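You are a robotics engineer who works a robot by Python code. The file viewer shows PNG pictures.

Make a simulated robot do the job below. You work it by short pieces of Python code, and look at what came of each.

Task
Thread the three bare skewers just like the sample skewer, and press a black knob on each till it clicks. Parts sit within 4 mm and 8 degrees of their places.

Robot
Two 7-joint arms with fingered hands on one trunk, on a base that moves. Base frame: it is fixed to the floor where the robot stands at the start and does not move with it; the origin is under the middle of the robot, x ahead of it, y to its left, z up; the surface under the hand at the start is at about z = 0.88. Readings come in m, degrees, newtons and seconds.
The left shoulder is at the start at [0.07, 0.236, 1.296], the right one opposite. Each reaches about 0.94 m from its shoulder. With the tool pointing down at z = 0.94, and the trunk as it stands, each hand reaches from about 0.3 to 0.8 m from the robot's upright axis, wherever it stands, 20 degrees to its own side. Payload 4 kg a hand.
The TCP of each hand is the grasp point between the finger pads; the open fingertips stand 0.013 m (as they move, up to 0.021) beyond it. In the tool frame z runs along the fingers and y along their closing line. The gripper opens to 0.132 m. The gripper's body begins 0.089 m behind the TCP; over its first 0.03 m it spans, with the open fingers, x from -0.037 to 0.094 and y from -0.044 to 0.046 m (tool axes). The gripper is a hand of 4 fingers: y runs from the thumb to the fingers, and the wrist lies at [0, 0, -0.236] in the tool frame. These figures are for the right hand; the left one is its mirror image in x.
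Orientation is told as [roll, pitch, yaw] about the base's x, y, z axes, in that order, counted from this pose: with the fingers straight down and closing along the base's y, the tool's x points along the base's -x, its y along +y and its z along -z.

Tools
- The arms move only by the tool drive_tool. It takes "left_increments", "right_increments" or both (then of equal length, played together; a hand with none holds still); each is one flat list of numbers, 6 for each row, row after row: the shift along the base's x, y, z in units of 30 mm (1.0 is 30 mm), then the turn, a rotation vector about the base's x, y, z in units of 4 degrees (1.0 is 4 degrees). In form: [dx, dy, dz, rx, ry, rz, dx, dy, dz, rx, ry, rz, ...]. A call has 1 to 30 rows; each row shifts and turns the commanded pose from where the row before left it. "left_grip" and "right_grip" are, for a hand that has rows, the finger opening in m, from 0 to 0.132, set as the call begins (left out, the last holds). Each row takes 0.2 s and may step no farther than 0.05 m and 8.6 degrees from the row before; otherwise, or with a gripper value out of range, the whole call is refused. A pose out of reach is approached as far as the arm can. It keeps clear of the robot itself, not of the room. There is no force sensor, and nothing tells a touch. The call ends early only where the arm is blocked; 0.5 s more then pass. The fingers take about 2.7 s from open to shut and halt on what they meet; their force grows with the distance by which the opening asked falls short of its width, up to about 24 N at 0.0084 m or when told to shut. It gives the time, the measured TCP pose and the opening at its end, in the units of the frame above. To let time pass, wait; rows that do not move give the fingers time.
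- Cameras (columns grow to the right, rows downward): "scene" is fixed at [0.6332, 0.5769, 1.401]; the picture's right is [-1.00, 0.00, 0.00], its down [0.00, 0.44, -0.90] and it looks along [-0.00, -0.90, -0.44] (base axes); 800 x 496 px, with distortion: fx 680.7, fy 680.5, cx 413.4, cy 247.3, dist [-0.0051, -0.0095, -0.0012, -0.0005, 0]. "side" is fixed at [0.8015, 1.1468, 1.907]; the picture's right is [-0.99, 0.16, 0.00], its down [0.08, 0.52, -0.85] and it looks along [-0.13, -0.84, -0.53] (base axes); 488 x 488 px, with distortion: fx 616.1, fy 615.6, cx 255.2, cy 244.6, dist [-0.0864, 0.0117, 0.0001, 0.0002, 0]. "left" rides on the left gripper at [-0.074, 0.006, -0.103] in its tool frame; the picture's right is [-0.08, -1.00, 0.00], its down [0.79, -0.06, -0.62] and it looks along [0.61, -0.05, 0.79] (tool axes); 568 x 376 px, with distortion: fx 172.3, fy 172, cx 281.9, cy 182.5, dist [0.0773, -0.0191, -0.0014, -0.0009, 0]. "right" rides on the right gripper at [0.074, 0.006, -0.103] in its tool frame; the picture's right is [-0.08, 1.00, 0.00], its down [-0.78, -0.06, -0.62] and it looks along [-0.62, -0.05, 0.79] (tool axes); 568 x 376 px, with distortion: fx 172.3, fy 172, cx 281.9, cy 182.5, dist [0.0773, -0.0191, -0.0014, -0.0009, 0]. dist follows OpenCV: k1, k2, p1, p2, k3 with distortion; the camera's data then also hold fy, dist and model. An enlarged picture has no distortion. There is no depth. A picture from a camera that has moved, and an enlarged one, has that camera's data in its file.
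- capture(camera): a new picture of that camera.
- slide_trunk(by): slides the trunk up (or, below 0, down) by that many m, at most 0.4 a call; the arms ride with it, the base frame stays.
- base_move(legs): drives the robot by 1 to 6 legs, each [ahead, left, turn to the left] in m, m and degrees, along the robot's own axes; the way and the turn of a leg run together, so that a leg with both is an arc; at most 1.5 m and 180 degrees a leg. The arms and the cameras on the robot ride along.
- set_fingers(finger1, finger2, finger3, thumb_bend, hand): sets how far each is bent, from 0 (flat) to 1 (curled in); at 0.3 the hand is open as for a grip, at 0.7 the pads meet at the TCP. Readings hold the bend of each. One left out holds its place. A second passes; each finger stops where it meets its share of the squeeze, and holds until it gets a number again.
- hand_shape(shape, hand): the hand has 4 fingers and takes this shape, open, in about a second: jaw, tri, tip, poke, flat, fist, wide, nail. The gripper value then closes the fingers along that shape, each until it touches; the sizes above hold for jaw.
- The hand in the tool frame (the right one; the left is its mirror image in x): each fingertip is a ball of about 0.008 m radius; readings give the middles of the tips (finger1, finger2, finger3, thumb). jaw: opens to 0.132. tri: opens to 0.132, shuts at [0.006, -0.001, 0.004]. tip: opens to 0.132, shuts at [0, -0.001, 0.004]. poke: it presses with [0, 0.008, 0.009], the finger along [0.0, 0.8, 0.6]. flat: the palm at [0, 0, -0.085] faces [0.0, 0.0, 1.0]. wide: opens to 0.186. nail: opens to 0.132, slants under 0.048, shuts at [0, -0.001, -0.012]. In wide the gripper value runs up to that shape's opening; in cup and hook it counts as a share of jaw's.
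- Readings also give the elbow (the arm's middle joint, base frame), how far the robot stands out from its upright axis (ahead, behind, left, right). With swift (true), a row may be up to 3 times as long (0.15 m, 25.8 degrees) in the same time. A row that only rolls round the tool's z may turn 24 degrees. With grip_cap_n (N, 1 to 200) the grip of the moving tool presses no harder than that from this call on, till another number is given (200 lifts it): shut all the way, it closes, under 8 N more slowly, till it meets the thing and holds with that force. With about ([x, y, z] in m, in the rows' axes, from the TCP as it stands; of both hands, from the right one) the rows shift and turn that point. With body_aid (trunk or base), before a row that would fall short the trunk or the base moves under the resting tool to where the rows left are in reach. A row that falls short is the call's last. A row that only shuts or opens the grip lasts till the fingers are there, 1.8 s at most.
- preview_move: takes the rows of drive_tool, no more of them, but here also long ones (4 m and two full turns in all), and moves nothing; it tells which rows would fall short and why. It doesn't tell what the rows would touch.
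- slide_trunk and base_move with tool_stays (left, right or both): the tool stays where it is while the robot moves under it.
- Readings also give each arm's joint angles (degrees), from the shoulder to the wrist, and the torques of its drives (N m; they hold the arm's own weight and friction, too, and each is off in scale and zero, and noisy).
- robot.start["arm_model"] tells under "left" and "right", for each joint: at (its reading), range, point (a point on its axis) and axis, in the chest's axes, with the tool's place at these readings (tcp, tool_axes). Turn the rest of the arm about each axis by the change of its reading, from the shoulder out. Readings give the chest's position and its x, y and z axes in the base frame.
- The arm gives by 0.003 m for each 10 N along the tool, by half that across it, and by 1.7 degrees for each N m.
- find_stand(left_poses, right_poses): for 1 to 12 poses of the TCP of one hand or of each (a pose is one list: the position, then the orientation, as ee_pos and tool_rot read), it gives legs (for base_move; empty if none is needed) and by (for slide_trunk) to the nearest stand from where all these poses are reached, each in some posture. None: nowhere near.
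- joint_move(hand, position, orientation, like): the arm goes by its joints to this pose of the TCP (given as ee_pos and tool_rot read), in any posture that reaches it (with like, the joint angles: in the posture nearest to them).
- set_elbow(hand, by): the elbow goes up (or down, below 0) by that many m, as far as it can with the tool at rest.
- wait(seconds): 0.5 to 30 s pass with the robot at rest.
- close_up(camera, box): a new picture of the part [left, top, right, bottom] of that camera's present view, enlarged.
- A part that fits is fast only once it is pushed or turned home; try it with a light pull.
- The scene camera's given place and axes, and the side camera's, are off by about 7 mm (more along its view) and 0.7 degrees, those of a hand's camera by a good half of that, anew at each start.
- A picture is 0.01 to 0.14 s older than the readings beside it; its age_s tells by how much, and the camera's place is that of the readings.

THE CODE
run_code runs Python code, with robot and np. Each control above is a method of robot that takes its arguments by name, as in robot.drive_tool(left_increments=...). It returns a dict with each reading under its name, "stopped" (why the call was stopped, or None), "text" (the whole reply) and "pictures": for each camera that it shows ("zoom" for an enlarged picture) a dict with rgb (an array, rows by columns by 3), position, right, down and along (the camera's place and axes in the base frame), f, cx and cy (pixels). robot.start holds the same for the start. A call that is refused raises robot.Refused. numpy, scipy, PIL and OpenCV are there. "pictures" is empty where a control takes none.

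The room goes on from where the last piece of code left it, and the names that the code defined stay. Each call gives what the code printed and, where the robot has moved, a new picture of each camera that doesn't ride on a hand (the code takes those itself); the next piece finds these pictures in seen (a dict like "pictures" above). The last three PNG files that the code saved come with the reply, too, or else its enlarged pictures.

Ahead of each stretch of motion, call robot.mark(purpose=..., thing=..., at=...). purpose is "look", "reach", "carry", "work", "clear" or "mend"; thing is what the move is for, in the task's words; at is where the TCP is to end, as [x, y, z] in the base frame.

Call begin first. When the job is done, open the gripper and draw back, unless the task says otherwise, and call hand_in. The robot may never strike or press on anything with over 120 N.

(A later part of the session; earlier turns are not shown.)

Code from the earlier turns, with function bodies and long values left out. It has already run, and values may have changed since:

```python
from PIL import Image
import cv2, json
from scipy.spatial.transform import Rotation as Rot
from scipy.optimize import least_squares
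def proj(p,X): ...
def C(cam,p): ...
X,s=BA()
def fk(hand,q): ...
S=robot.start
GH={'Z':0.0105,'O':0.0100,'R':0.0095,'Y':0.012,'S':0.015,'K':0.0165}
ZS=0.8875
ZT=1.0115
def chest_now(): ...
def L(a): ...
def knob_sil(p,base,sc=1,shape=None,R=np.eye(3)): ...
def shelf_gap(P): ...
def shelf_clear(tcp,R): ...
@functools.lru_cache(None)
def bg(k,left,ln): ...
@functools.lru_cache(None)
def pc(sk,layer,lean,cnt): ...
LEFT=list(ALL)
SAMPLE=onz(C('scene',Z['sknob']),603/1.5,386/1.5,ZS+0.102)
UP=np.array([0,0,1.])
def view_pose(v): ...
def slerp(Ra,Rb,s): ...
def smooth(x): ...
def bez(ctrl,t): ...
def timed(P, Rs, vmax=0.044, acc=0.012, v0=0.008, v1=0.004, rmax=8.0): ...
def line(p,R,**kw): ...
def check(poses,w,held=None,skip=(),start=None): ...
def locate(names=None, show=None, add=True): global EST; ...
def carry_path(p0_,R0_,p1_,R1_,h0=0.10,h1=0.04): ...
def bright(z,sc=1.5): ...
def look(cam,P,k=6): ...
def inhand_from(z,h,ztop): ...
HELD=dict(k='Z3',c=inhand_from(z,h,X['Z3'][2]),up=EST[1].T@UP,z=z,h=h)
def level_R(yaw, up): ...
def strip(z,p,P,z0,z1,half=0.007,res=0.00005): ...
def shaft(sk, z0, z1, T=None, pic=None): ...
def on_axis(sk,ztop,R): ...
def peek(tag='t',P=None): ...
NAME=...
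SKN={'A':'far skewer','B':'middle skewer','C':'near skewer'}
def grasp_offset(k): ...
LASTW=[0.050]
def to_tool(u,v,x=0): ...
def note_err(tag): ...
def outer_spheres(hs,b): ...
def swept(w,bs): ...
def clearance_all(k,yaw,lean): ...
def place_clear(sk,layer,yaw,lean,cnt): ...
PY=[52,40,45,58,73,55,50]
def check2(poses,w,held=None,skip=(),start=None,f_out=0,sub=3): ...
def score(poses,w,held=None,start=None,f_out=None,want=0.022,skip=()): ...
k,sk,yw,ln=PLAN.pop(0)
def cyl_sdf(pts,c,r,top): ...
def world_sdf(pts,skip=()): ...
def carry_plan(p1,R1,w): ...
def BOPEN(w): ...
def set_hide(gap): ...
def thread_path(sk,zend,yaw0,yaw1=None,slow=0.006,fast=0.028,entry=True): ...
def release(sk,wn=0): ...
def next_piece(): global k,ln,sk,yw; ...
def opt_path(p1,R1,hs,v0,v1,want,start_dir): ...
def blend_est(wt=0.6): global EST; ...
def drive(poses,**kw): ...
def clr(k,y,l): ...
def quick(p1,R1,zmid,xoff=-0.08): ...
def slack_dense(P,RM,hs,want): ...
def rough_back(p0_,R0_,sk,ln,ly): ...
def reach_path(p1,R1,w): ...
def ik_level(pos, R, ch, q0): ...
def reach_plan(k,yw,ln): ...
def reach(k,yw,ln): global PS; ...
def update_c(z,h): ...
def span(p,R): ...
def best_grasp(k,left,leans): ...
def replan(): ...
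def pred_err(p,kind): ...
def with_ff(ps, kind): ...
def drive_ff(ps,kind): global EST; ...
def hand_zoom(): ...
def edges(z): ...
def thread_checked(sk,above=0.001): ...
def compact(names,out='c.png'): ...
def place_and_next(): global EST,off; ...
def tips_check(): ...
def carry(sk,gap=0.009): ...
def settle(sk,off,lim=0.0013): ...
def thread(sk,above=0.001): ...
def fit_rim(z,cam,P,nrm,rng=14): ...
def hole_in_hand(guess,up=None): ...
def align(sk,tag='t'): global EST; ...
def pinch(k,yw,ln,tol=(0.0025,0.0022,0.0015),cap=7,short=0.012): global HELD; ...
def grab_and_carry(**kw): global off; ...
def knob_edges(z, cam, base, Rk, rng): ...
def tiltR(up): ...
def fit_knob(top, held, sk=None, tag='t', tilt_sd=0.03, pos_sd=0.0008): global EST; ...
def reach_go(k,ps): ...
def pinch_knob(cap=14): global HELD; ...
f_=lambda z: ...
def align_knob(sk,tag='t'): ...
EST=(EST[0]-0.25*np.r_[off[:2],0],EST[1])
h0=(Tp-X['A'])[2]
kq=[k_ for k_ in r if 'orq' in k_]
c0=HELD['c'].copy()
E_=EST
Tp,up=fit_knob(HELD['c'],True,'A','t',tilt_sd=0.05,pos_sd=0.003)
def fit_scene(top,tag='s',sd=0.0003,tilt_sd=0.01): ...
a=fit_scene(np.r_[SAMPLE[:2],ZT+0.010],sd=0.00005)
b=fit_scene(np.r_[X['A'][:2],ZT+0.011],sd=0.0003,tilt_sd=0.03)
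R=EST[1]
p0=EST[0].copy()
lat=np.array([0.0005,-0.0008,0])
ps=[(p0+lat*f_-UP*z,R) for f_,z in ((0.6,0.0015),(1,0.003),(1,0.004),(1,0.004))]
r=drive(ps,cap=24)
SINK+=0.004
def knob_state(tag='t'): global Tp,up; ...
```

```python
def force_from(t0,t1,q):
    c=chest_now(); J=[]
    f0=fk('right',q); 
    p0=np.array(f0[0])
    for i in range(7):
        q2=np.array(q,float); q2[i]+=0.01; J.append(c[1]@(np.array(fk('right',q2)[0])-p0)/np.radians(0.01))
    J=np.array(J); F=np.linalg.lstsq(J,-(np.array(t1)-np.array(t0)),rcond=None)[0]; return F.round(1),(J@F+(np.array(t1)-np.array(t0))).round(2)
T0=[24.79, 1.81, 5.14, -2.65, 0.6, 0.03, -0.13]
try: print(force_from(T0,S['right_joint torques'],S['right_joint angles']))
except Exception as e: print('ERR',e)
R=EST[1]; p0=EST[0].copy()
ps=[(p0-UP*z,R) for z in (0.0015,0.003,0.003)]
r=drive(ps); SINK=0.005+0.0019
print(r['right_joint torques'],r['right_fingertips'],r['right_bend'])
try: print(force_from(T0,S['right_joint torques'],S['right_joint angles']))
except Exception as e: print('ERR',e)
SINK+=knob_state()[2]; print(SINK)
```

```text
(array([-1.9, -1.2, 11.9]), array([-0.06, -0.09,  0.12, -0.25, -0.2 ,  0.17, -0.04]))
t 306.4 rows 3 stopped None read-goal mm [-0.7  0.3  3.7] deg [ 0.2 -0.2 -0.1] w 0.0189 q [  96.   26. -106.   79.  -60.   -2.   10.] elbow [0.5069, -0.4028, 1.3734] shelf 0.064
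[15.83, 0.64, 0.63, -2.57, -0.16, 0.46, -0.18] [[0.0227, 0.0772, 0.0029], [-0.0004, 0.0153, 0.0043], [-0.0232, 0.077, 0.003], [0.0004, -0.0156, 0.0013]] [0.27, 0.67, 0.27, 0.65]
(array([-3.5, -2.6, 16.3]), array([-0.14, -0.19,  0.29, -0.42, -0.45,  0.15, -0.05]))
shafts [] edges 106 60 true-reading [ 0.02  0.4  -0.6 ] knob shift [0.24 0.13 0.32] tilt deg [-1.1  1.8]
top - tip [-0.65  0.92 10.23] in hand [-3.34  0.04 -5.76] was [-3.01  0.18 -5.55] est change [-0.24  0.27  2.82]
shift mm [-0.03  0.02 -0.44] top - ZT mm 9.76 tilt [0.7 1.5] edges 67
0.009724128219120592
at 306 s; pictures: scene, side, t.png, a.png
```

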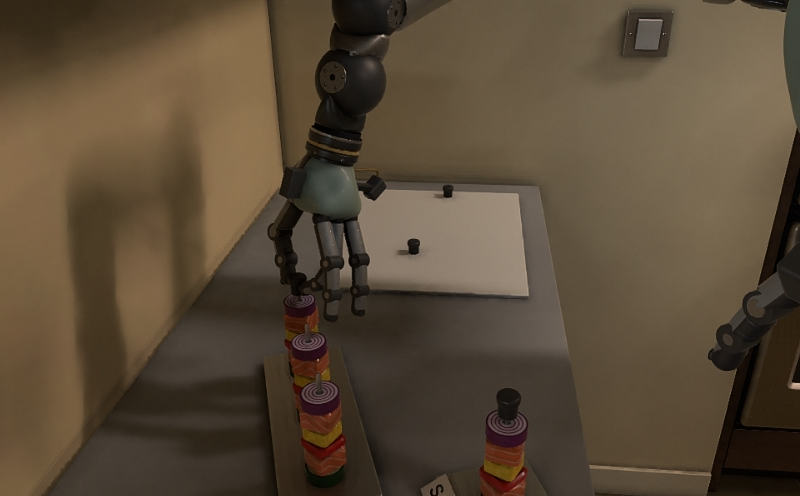

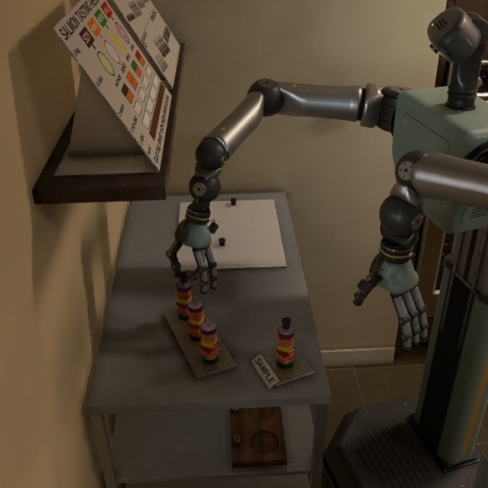

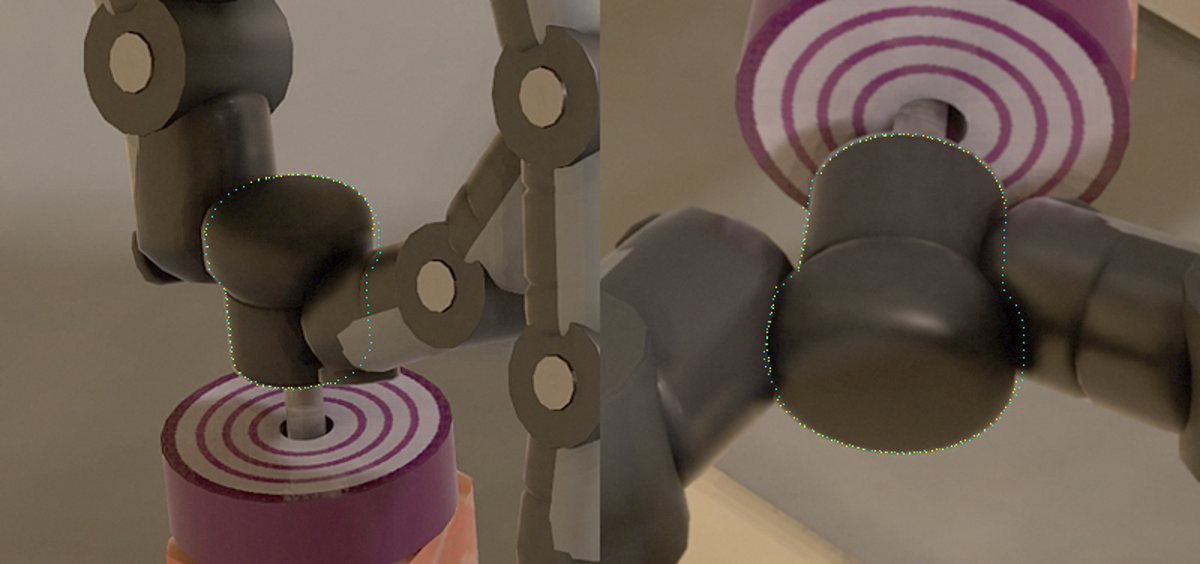

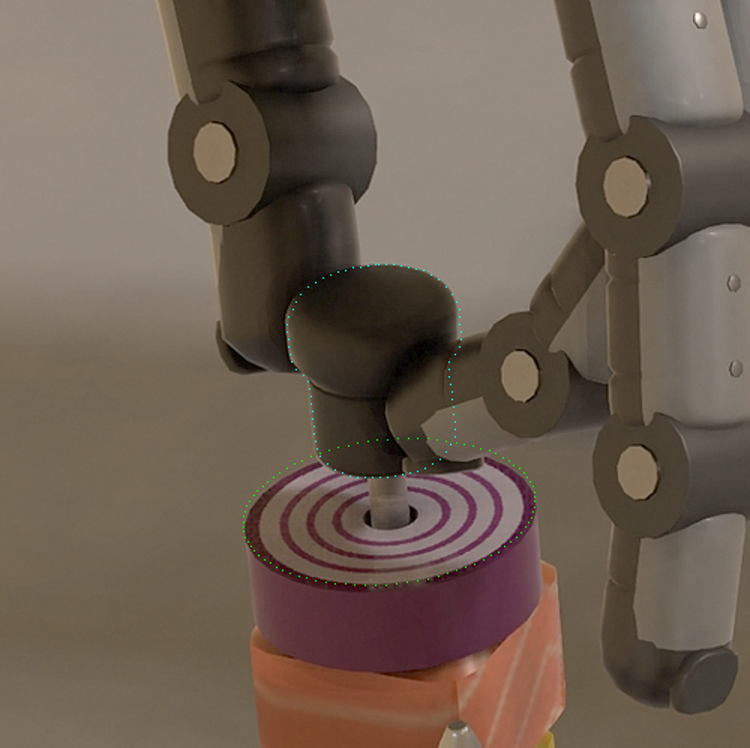

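```python
R=EST[1]; p0=EST[0].copy()
robot.mark(purpose='work',thing='try the '+NAME['K']+' on the '+SKN['A']+' with a light pull',at=L(p0+UP*0.004))
r=drive([(p0+UP*z,R) for z in (0.004,0.008,SINK)]); 
print(force_from(T0,S['right_joint torques'],S['right_joint angles']))
p1=EST[0].copy()
r=drive([(p1+UP*z,R) for z in (0.0,0.002,0.004,0.005)],cap=4)
print(r['right_fingertips'],force_from(T0,S['right_joint torques'],S['right_joint angles']))
knob_state(); print('hand rose mm',((EST[0]-p0)*1000).round(2))
```

```text
t 307.3 rows 3 stopped None read-goal mm [-0.8 -1.6 -8. ] deg [-0.3  0.4 -0. ] w 0.0185 q [  96.   26. -106.   79.  -61.   -2.   10.] elbow [0.5078, -0.4032, 1.3772] shelf 0.063
(array([-1.6, -0.7,  1.8]), array([ 0.12, -0.44, -0.14, -0.44, -0.42,  0.22,  0.06]))
t 308.6 rows 4 stopped None read-goal mm [ -1.    0.3 -11.4] deg [-0.3  0.6 -0.1] w 0.0166 q [  96.   27. -106.   79.  -62.   -2.   11.] elbow [0.507, -0.4028, 1.3765] shelf 0.062
[[0.0233, 0.0795, 0.0028], [0.0006, 0.0177, 0.0066], [-0.0227, 0.0802, 0.0037], [0.0001, -0.0168, 0.0032]] (array([-0.7,  0.6, -3.9]), array([ 0.01, -0.06,  0.  , -0.08, -0.08,  0.04, -0.01]))
shafts [] edges 98 64 true-reading [-0.05 -0.03  0.25] knob shift [ 0.57  0.14 -3.37] tilt deg [0.9 0.9]
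top - tip [-0.1   0.79 10.37] in hand [-2.76  0.09 -2.39] was [-3.34  0.04 -5.76] est change [ -0.08  -0.31 -11.21]
shift mm [-0.18 -0.02 -0.54] top - ZT mm 9.79 tilt [0.2 1.3] edges 71
hand rose mm [-0.08 -0.31  3.52]
at 309 s; pictures: scene, side, t.png, a.png
```

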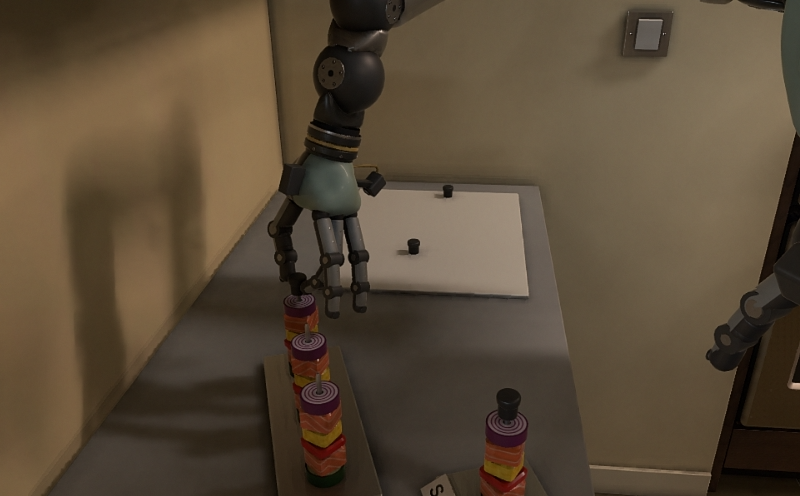

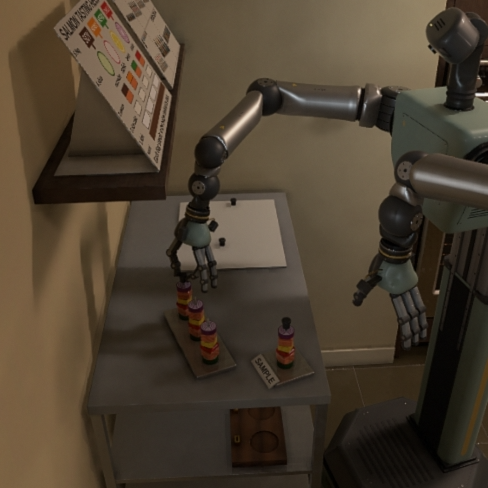

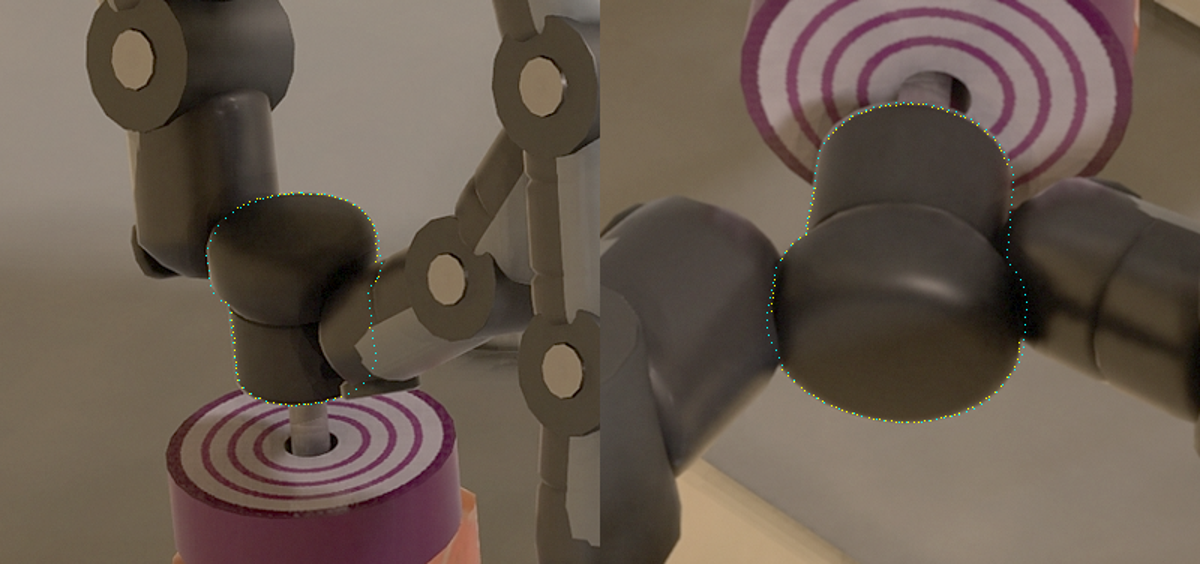

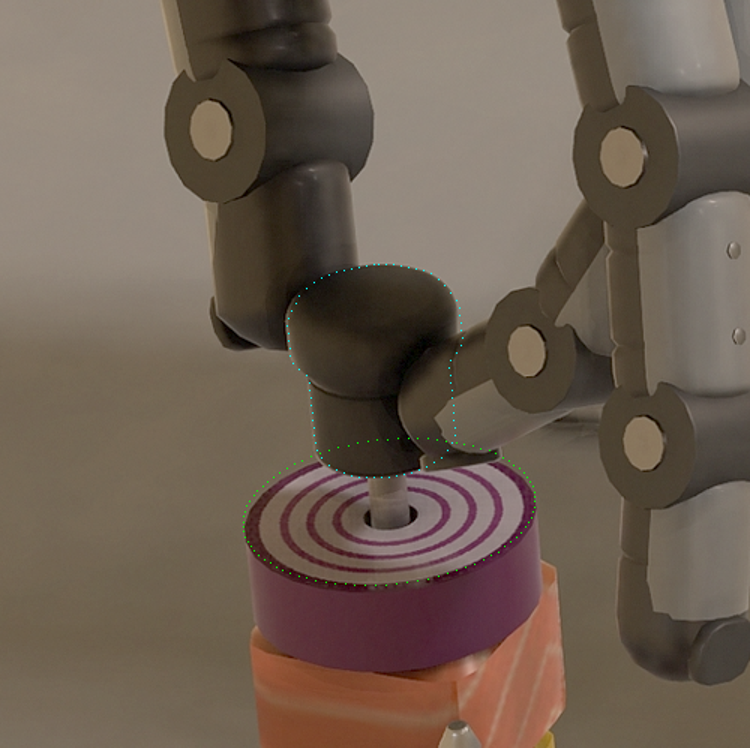

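```python
EST=(EST[0]+UP*0.0015,EST[1])
next_piece()
print(force_from(T0,S['right_joint torques'],S['right_joint angles']),S['right_fingertips'])
b=fit_scene(np.r_[X['A'][:2],ZT+0.010],sd=0.0003,tilt_sd=0.03); Image.fromarray(b[2]).resize((750,748),Image.BICUBIC).save('a.png')
```

```text
t 310.1 rows 1 stopped None read-goal mm [-0.9 -0.4  0.6] deg [ 0.1 -0.1  0. ] w 0.0303 q [  96.   27. -106.   79.  -62.   -2.   11.] elbow [0.5086, -0.4019, 1.3772] shelf 0.061
NEXT K2 B 50 12
path 0.399 m, top z 1.055, slack 1.0 K2 [('K2', 4.3), ('As', 4.3), ('floor', 7.7), ('A', 12.9), ('Bs', 36.4)]
there and back: every row is in reach
t 314.2 rows 15 stopped None read-goal mm [-0.4 -0.9 -1. ] deg [0.3 0.2 0.2] w 0.0302 q [  92.   71. -118.   94.  -53.    3.  -19.] elbow [0.353, -0.6182, 1.3396] shelf 0.176
shafts [] edges 99 68 true-reading [ 0.12  0.1  -0.64] knob shift [-0.07  0.48 -0.  ] tilt deg [0. 0.]
knob from pinch (along, across, height) mm [-0.1  0.1 15.9]
(array([-2.3, -4.3, 18.2]), array([-3.36,  1.22,  4.37, -0.18, -0.46, -0.04,  0.03])) [[0.0229, 0.1014, -0.0117], [0.0004, 0.0242, 0.0059], [-0.0234, 0.1007, -0.0098], [-0.0002, -0.0258, 0.0041]]
shift mm [-0.    0.01 -0.1 ] top - ZT mm 9.9 tilt [-0.2  0.7] edges 101
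at 314 s; pictures: scene, side, t3.png, t.png, a.png
```

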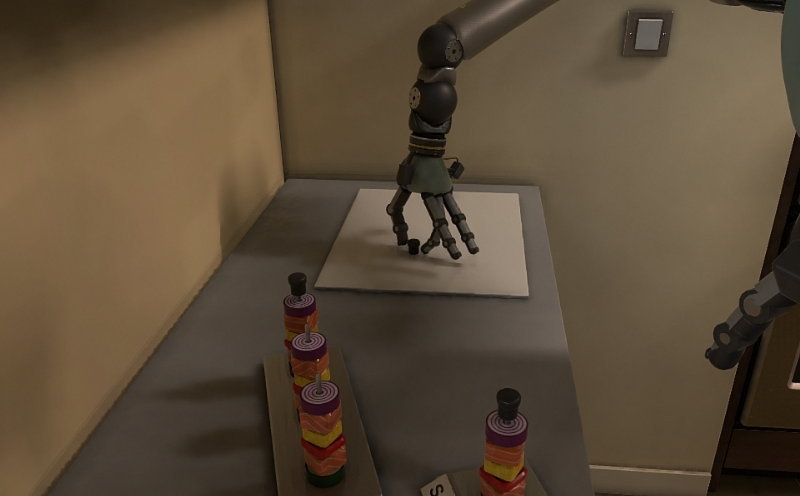

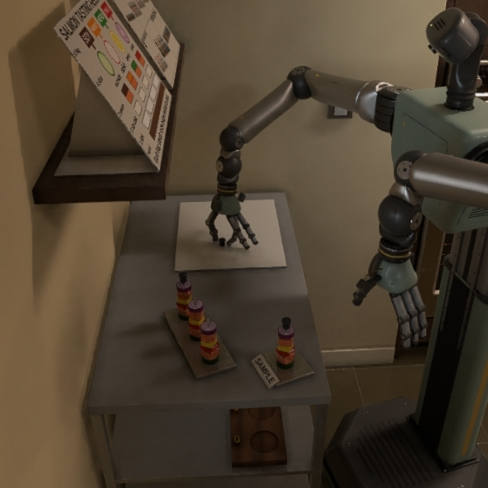

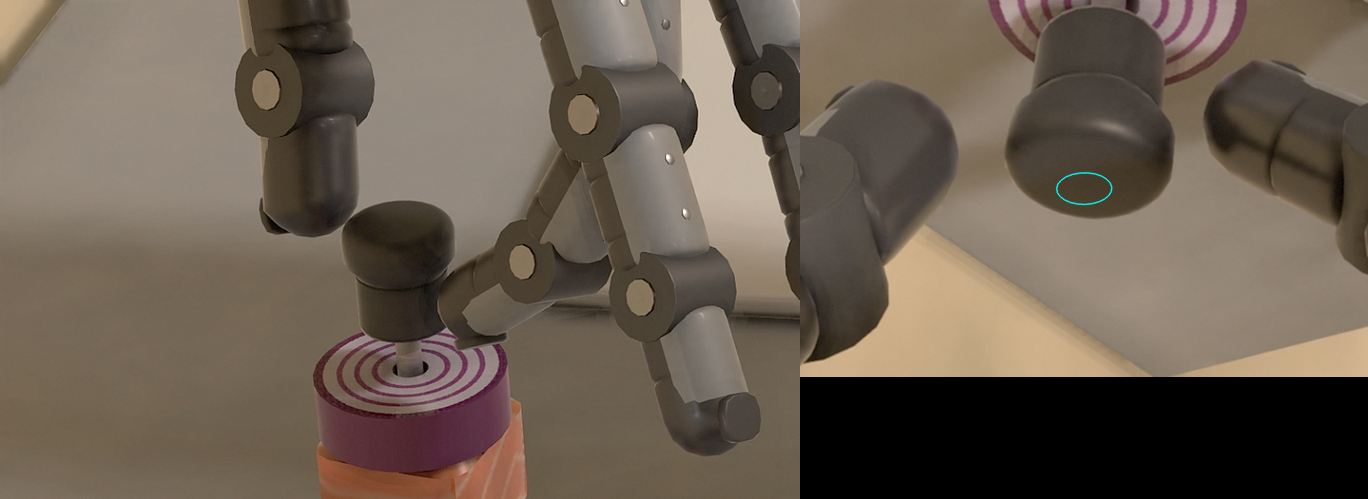

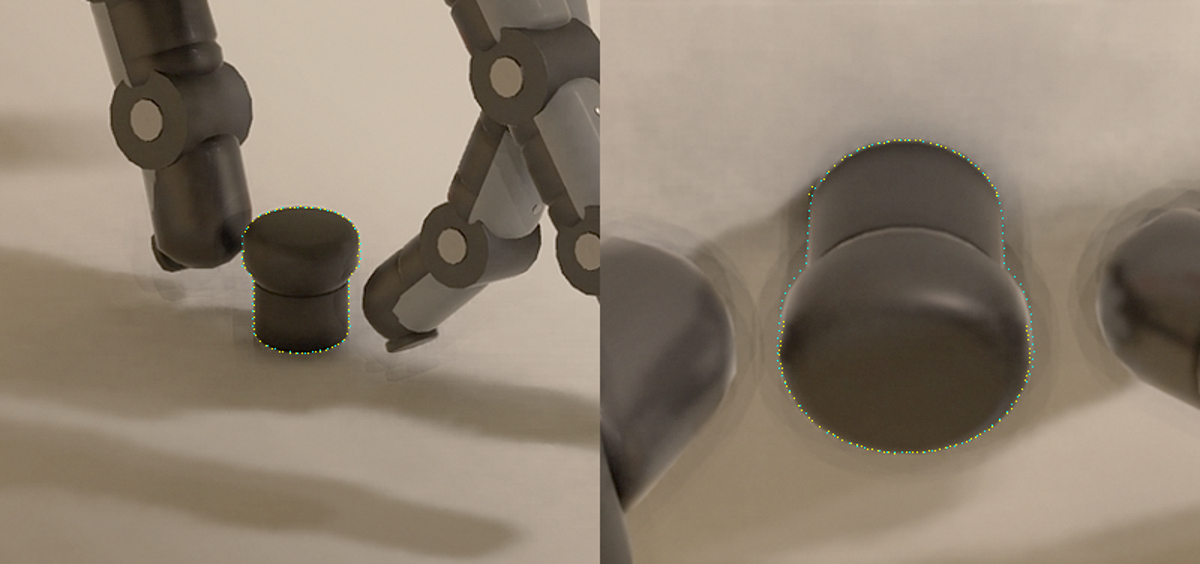

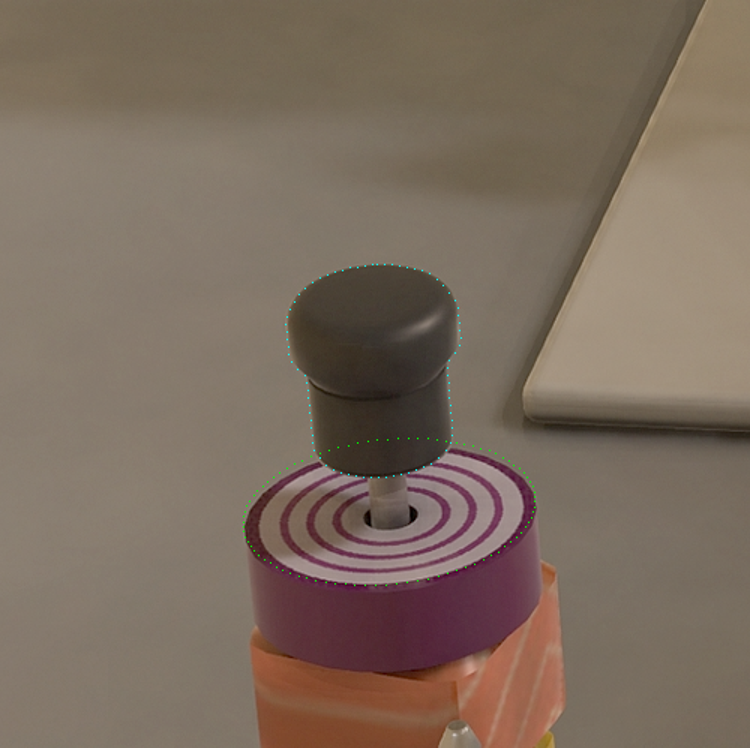

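```python
def pinch_knob(cap=14):
    global HELD
    note_err('pick'); g=grasp_offset(k); y=EST[1][:,1]; x=np.cross(y,UP)
    d=0.8*((g[0]-0.0002)*y+g[1]*x) if np.hypot(*g[:2])>0.0007 else np.zeros(3)
    if abs(g[2]-GH['K'])>0.0007: d=d-UP*(g[2]-GH['K'])
    r=drive([(EST[0]+d,EST[1])]*8,grip=0.006,cap=cap); LASTW[0]=0.0; LEFT.remove(k); print(r['right_fingertips'],r['right_bend'])
    HELD=dict(k=k,c=EST[1].T@(X[k]+UP*0.001-EST[0]),up=EST[1].T@UP)
    for it in range(2):
        Tp,up=fit_knob(HELD['c'],True,tilt_sd=0.08,pos_sd=0.003); HELD['c']=EST[1].T@(Tp-EST[0]); HELD['up']=EST[1].T@up
    print('in hand',(HELD['c']*1000).round(1),'moved',((Tp-X[k])*1000).round(1))
pinch_knob()
```

```text
arm error pick [-2.2 -0.  -3.7]
t 316.3 rows 8 stopped None read-goal mm [ 0.  -0.4 -0.3] deg [ 0. -0. -0.] w 0.0155 q [  92.   71. -118.   94.  -53.    3.  -19.] elbow [0.3544, -0.6187, 1.3405] shelf 0.175
[[0.024, 0.0877, -0.001], [0.0004, 0.0152, 0.0051], [-0.0225, 0.0823, 0.0015], [0.0, -0.018, 0.0024]] [0.15, 0.66, 0.22, 0.65]
shafts [] edges 84 47 true-reading [-0.09  0.13 -0.17] knob shift [-0.06  0.44 -0.46] tilt deg [0.6 1.3]
shafts [] edges 91 48 true-reading [-0.19  0.08 -0.08] knob shift [-0.06  0.28 -0.14] tilt deg [0.1 2.5]
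in hand [-1.6 -0.7 -1. ] moved [-0.4  0.6  0.6]
at 316 s; pictures: scene, side, t.png
```

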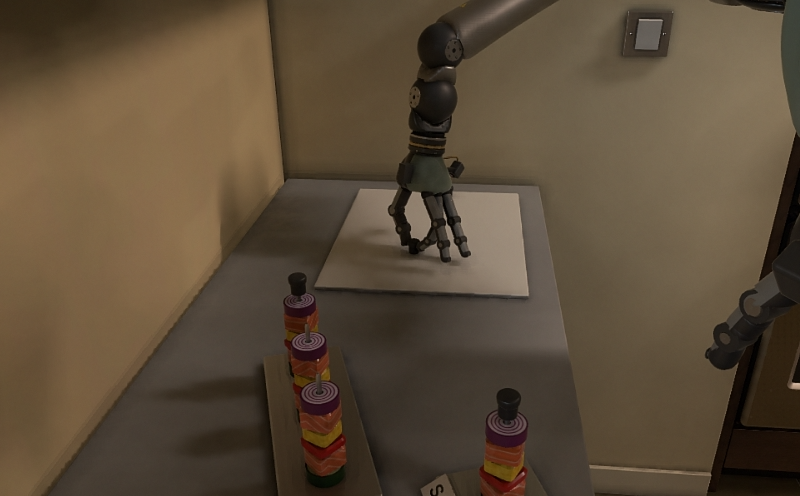

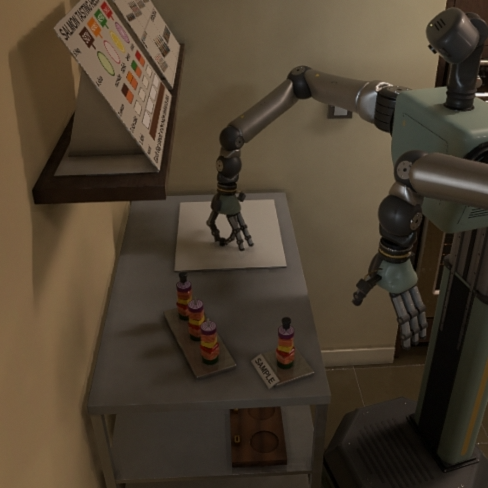

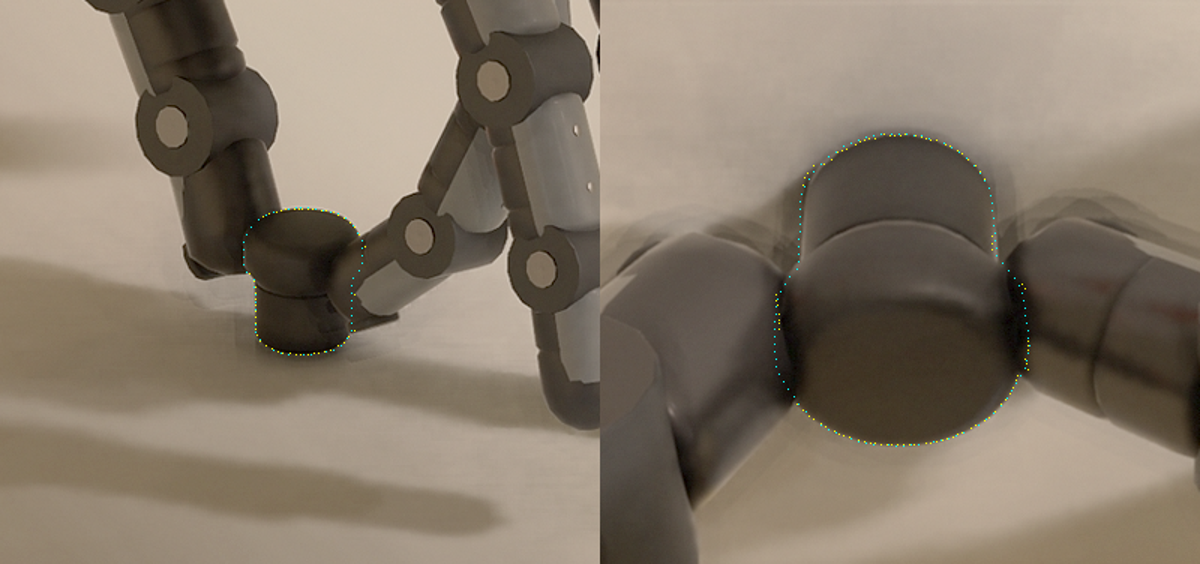

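```python
HELD['up']=EST[1].T@UP; HELD['c']=EST[1].T@(X[k]+np.array([-0.0002,0.0002,0.0002])-EST[0])
carry(sk); off=align_knob(sk); off=align_knob(sk); note_err('hover'+sk)
```

```text
path 0.484 m, top z 1.072, slack 1.0 floor [('floor', 0.1), ('B', 9.0), ('shelf', 27.6), ('Bs', 30.9), ('C', 34.5)]
t 320.6 rows 17 stopped None read-goal mm [-0.1 -1.6  1.4] deg [-0.2 -0.3 -0. ] w 0.0153 q [  98.   11. -106.   64.  -68.   11.   14.] elbow [0.5138, -0.3088, 1.391] shelf 0.050
tips [[0.024, 0.0877, -0.001], [0.0004, 0.0152, 0.0051], [-0.0225, 0.0781, 0.0037], [0.0, -0.018, 0.0024]] [0.15, 0.66, 0.27, 0.65]
shafts ['B', 'C'] edges 92 75 true-reading [ 0.63  0.54 -0.87] knob shift [ 0.27  0.44 -0.04] tilt deg [0.3 0.7]
in hand [-1.8 -1.1 -0.5] mouth - tip mm [-0.25 -0.92  8.38] top - tip [-0.13 -0.64 30.38]
shafts ['B', 'C'] edges 92 76 true-reading [ 0.61  0.52 -0.79] knob shift [-0.04  0.11 -0.1 ] tilt deg [0.1 1.1]
in hand [-1.8 -1.  -0.4] mouth - tip mm [-0.23 -0.97  8.37] top - tip [-0.2  -0.55 30.36]
arm error hoverB [-1.8 -1.1 -2.9]
at 321 s; pictures: scene, side, t.png
```

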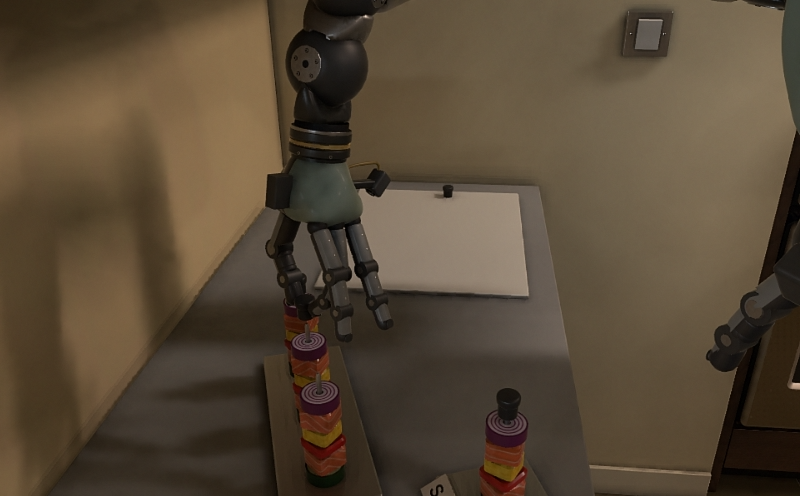

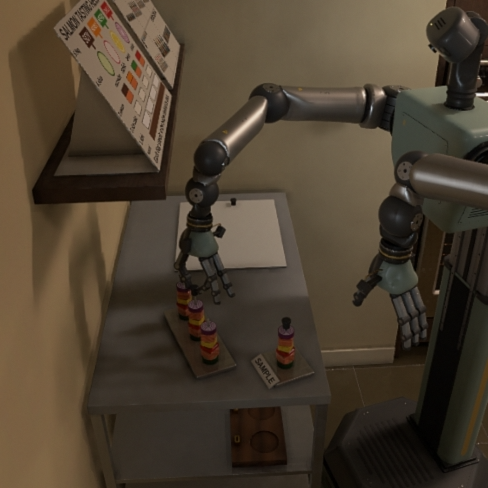

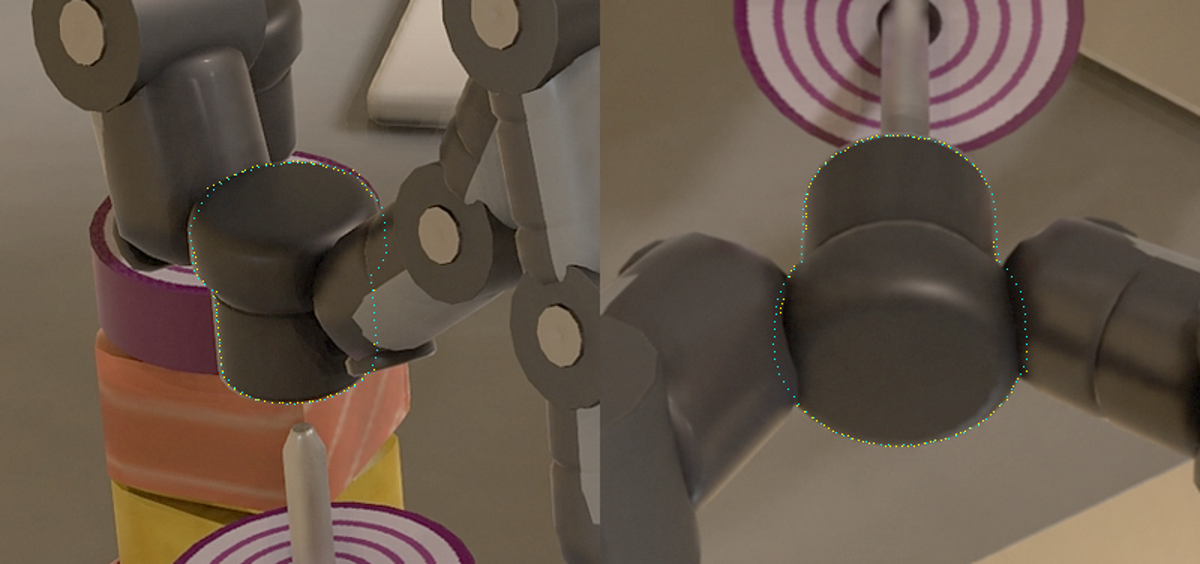

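```python
def set_on():
    global EST,T0
    EST=(EST[0]-0.2*np.r_[off[:2],0],EST[1])
    R=slerp(EST[1],level_R(PY[6],HELD['up']),0.6); print('turn',np.degrees(Rot.from_matrix(R@EST[1].T).as_rotvec()).round(2))
    u=R@HELD['up']; sh=np.r_[0.022*u[:2],0]
    ps=[(on_axis(sk,ZT+0.022+g,R)+sh,R) for g in (0.0055,0.0025,-0.0005,-0.0035,-0.006)]
    robot.mark(purpose='carry',thing=NAME['K']+' onto the '+SKN[sk],at=L(ps[-1][0]))
    r=drive(ps); T0=r['right_joint torques']; print(r['right_fingertips'],T0); HELD['hide']=0.02
    knob_state()
set_on()
```

```text
turn [ 0.65 -0.05 -0.04]
t 322.8 rows 5 stopped None read-goal mm [-0.6  0.6  0.2] deg [-0.1  0.1  0. ] w 0.0153 q [  97.   11. -106.   64.  -67.   10.   14.] elbow [0.5175, -0.3128, 1.3827] shelf 0.054
[[0.024, 0.0877, -0.001], [0.0004, 0.0152, 0.0051], [-0.0225, 0.0781, 0.0037], [0.0, -0.018, 0.0024]] [26.05, 1.81, 3.99, -3.77, 0.46, 0.29, -0.2]
shafts ['C'] edges 89 78 true-reading [ 0.19 -0.2  -0.04] knob shift [-0.26 -0.26  0.26] tilt deg [-0.3  0.6]
top - tip [-0.19  0.19 16.13] in hand [-1.53 -0.93 -0.73] was [-1.84 -0.97 -0.4 ] est change [ 0.06  0.28 -0.12]
shift mm [-0.08  0.01 -0.04] top - ZT mm 16.1 tilt [-0.   0.5] edges 78
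at 323 s; pictures: scene, side, t.png, a.png
```

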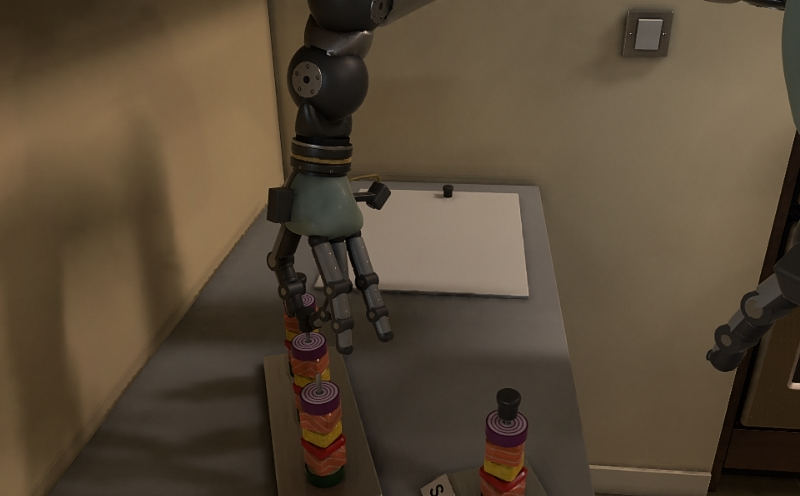

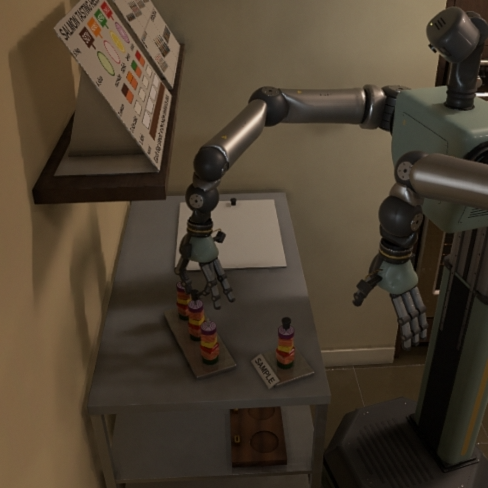

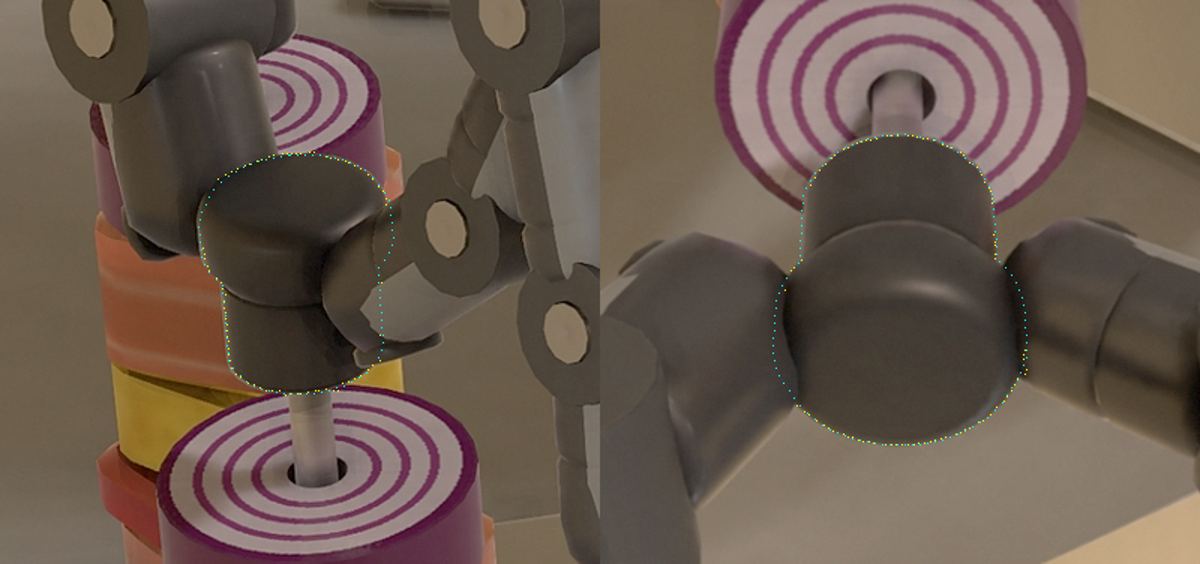

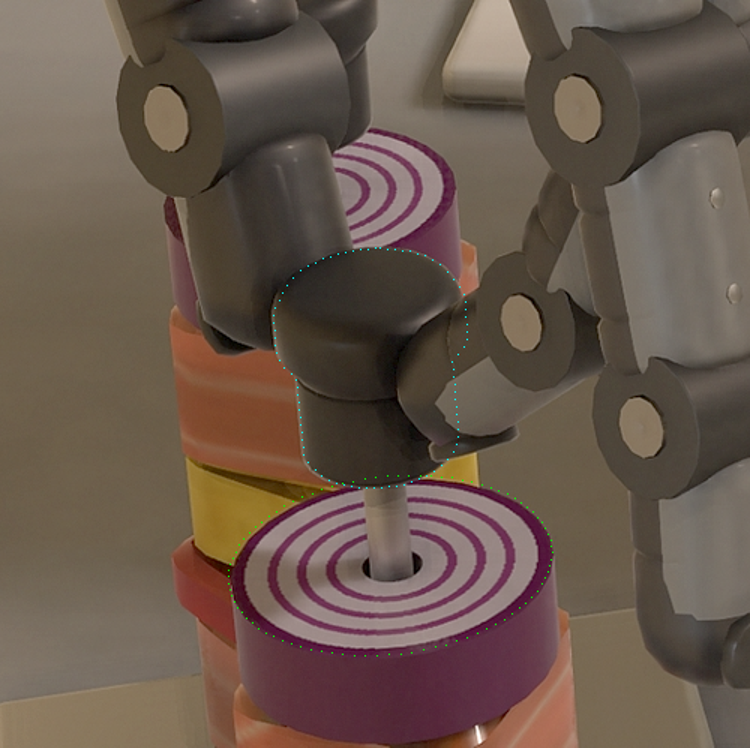

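```python
def press():
    global SINK
    R=EST[1]; p0=EST[0].copy(); lat=np.r_[-(Tp-X[sk])[:2]*0.6,0]; h0=(Tp-X[sk])[2]
    ps=[(p0+lat+np.array([0.0003,-0.0005,0])*f_+UP*(z-h0),R) for f_,z in ((0,0.0135),(0,0.0105),(0.3,0.0075),(0.6,0.0045),(0.9,0.0015),(1,-0.0005),(1,-0.0015))]
    robot.mark(purpose='work',thing='press the '+NAME['K']+' home on the '+SKN[sk],at=L(on_axis(sk,ZT+0.010,R)))
    r=drive(ps,cap=24); print(r['right_fingertips'],force_from(T0,S['right_joint torques'],S['right_joint angles']))
    SINK=knob_state()[2]; print('sink',SINK)
press()
```

```text
t 324.3 rows 7 stopped None read-goal mm [ 1.8 -0.9  8. ] deg [ 0.1 -0.4 -0.2] w 0.0167 q [  96.   11. -106.   63.  -66.    9.   13.] elbow [0.5176, -0.3113, 1.3772] shelf 0.057
[[0.024, 0.0877, -0.001], [0.0, 0.0142, 0.005], [-0.023, 0.0771, 0.0039], [0.0003, -0.0153, 0.0017]] (array([ 1. , -3.2, 13.1]), array([-0.  , -0.19,  0.02, -0.18, -0.23, -0.09, -0.03]))
shafts [] edges 35 56 true-reading [ 0.52 -0.15  0.36] knob shift [-2.04  0.86  2.96] tilt deg [-1.2  1.5]
top - tip [ 0.6  -0.66  9.22] in hand [-1.54  1.18 -3.76] was [-1.53 -0.93 -0.73] est change [ 2.42 -1.08  7.76]
shift mm [0.42 0.06 0.61] top - ZT mm 9.84 tilt [0.4 0.6] edges 64
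sink 0.007755351189263182
at 324 s; pictures: scene, side, t.png, a.png
```

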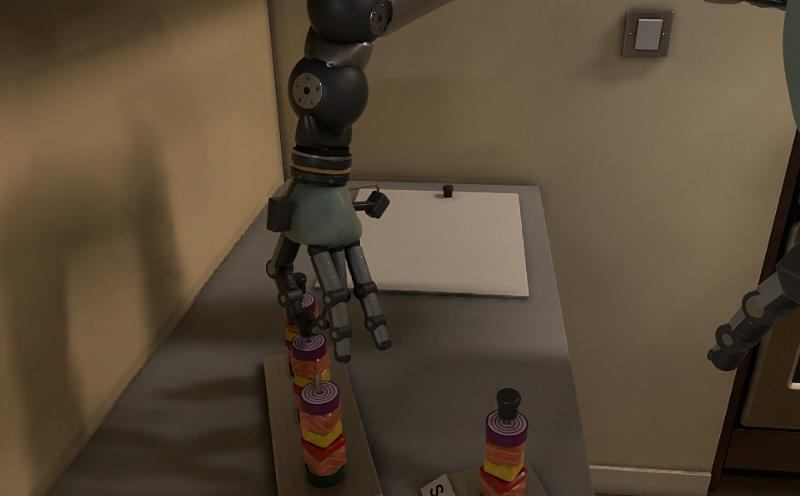

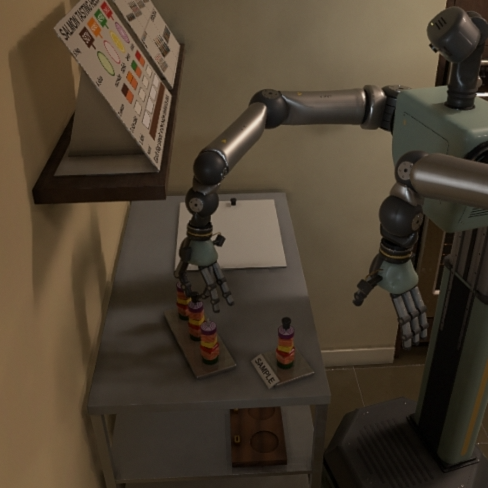

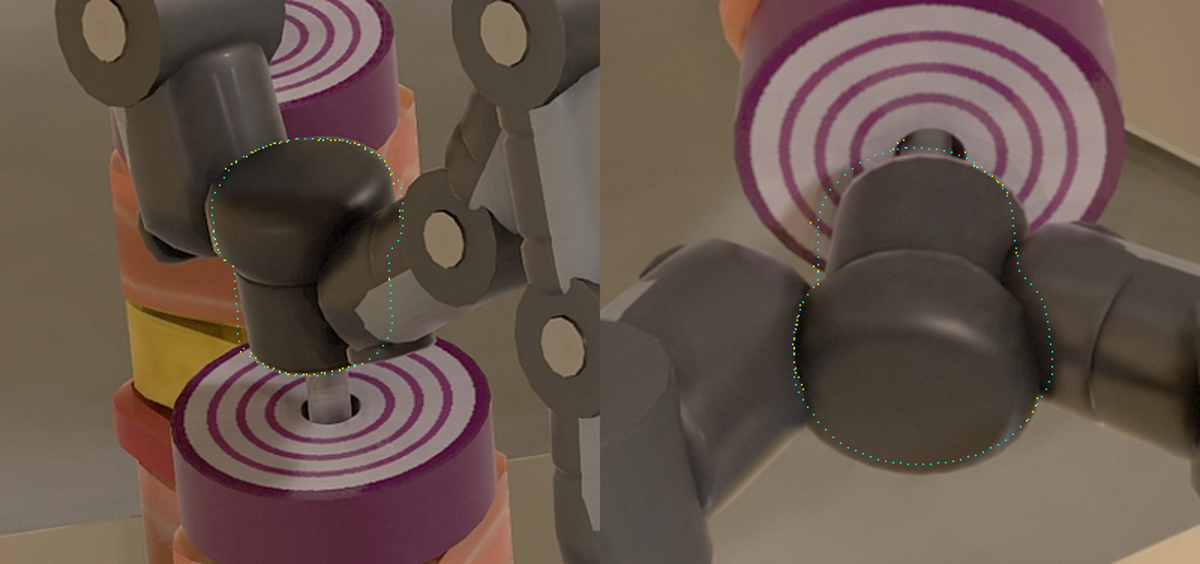

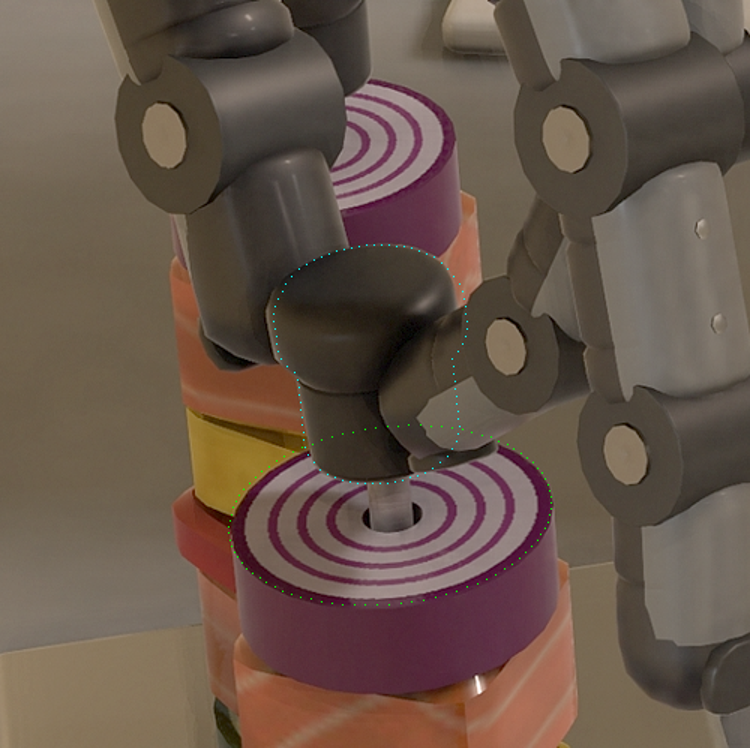

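```python
for it in range(3): knob_state()
top=np.r_[X[sk][:2],ZT+0.010]
b=fit_scene(top+[0.0008,0,0],sd=0.001,tilt_sd=0.1); Image.fromarray(b[2]).resize((750,748),Image.BICUBIC).save('a.png')
```

```text
shafts [] edges 92 74 true-reading [ 0.12  0.09 -0.1 ] knob shift [ 1.17 -0.21  0.9 ] tilt deg [ 4.6 -1.5]
top - tip [ 1.37 -0.62  9.68] in hand [-2.32  0.15 -4.51] was [-1.54  1.18 -3.76] est change [-0.4   0.25 -0.45]
shift mm [0.42 0.06 0.15] top - ZT mm 9.83 tilt [0.4 0.6] edges 64
shafts [] edges 89 76 true-reading [ 0.11  0.12 -0.15] knob shift [ 0.17 -0.09  0.06] tilt deg [ 5.4 -1.7]
top - tip [ 1.53 -0.68  9.69] in hand [-2.37 -0.04 -4.56] was [-2.32  0.15 -4.51] est change [-0.01  0.03 -0.05]
shift mm [0.43 0.06 0.16] top - ZT mm 9.85 tilt [0.5 0.6] edges 64
shafts [] edges 89 76 true-reading [ 0.07  0.16 -0.16] knob shift [ 0.03 -0.08  0.02] tilt deg [ 5.6 -2. ]
top - tip [ 1.53 -0.72  9.69] in hand [-2.34 -0.11 -4.59] was [-2.37 -0.04 -4.56] est change [-0.04  0.04 -0.02]
shift mm [0.45 0.07 0.12] top - ZT mm 9.81 tilt [0.5 0.7] edges 64
shift mm [ 0.43 -0.01  0.03] top - ZT mm 10.03 tilt [ 4.7 -1.4] edges 74
at 324 s; pictures: t.png, a.png
```

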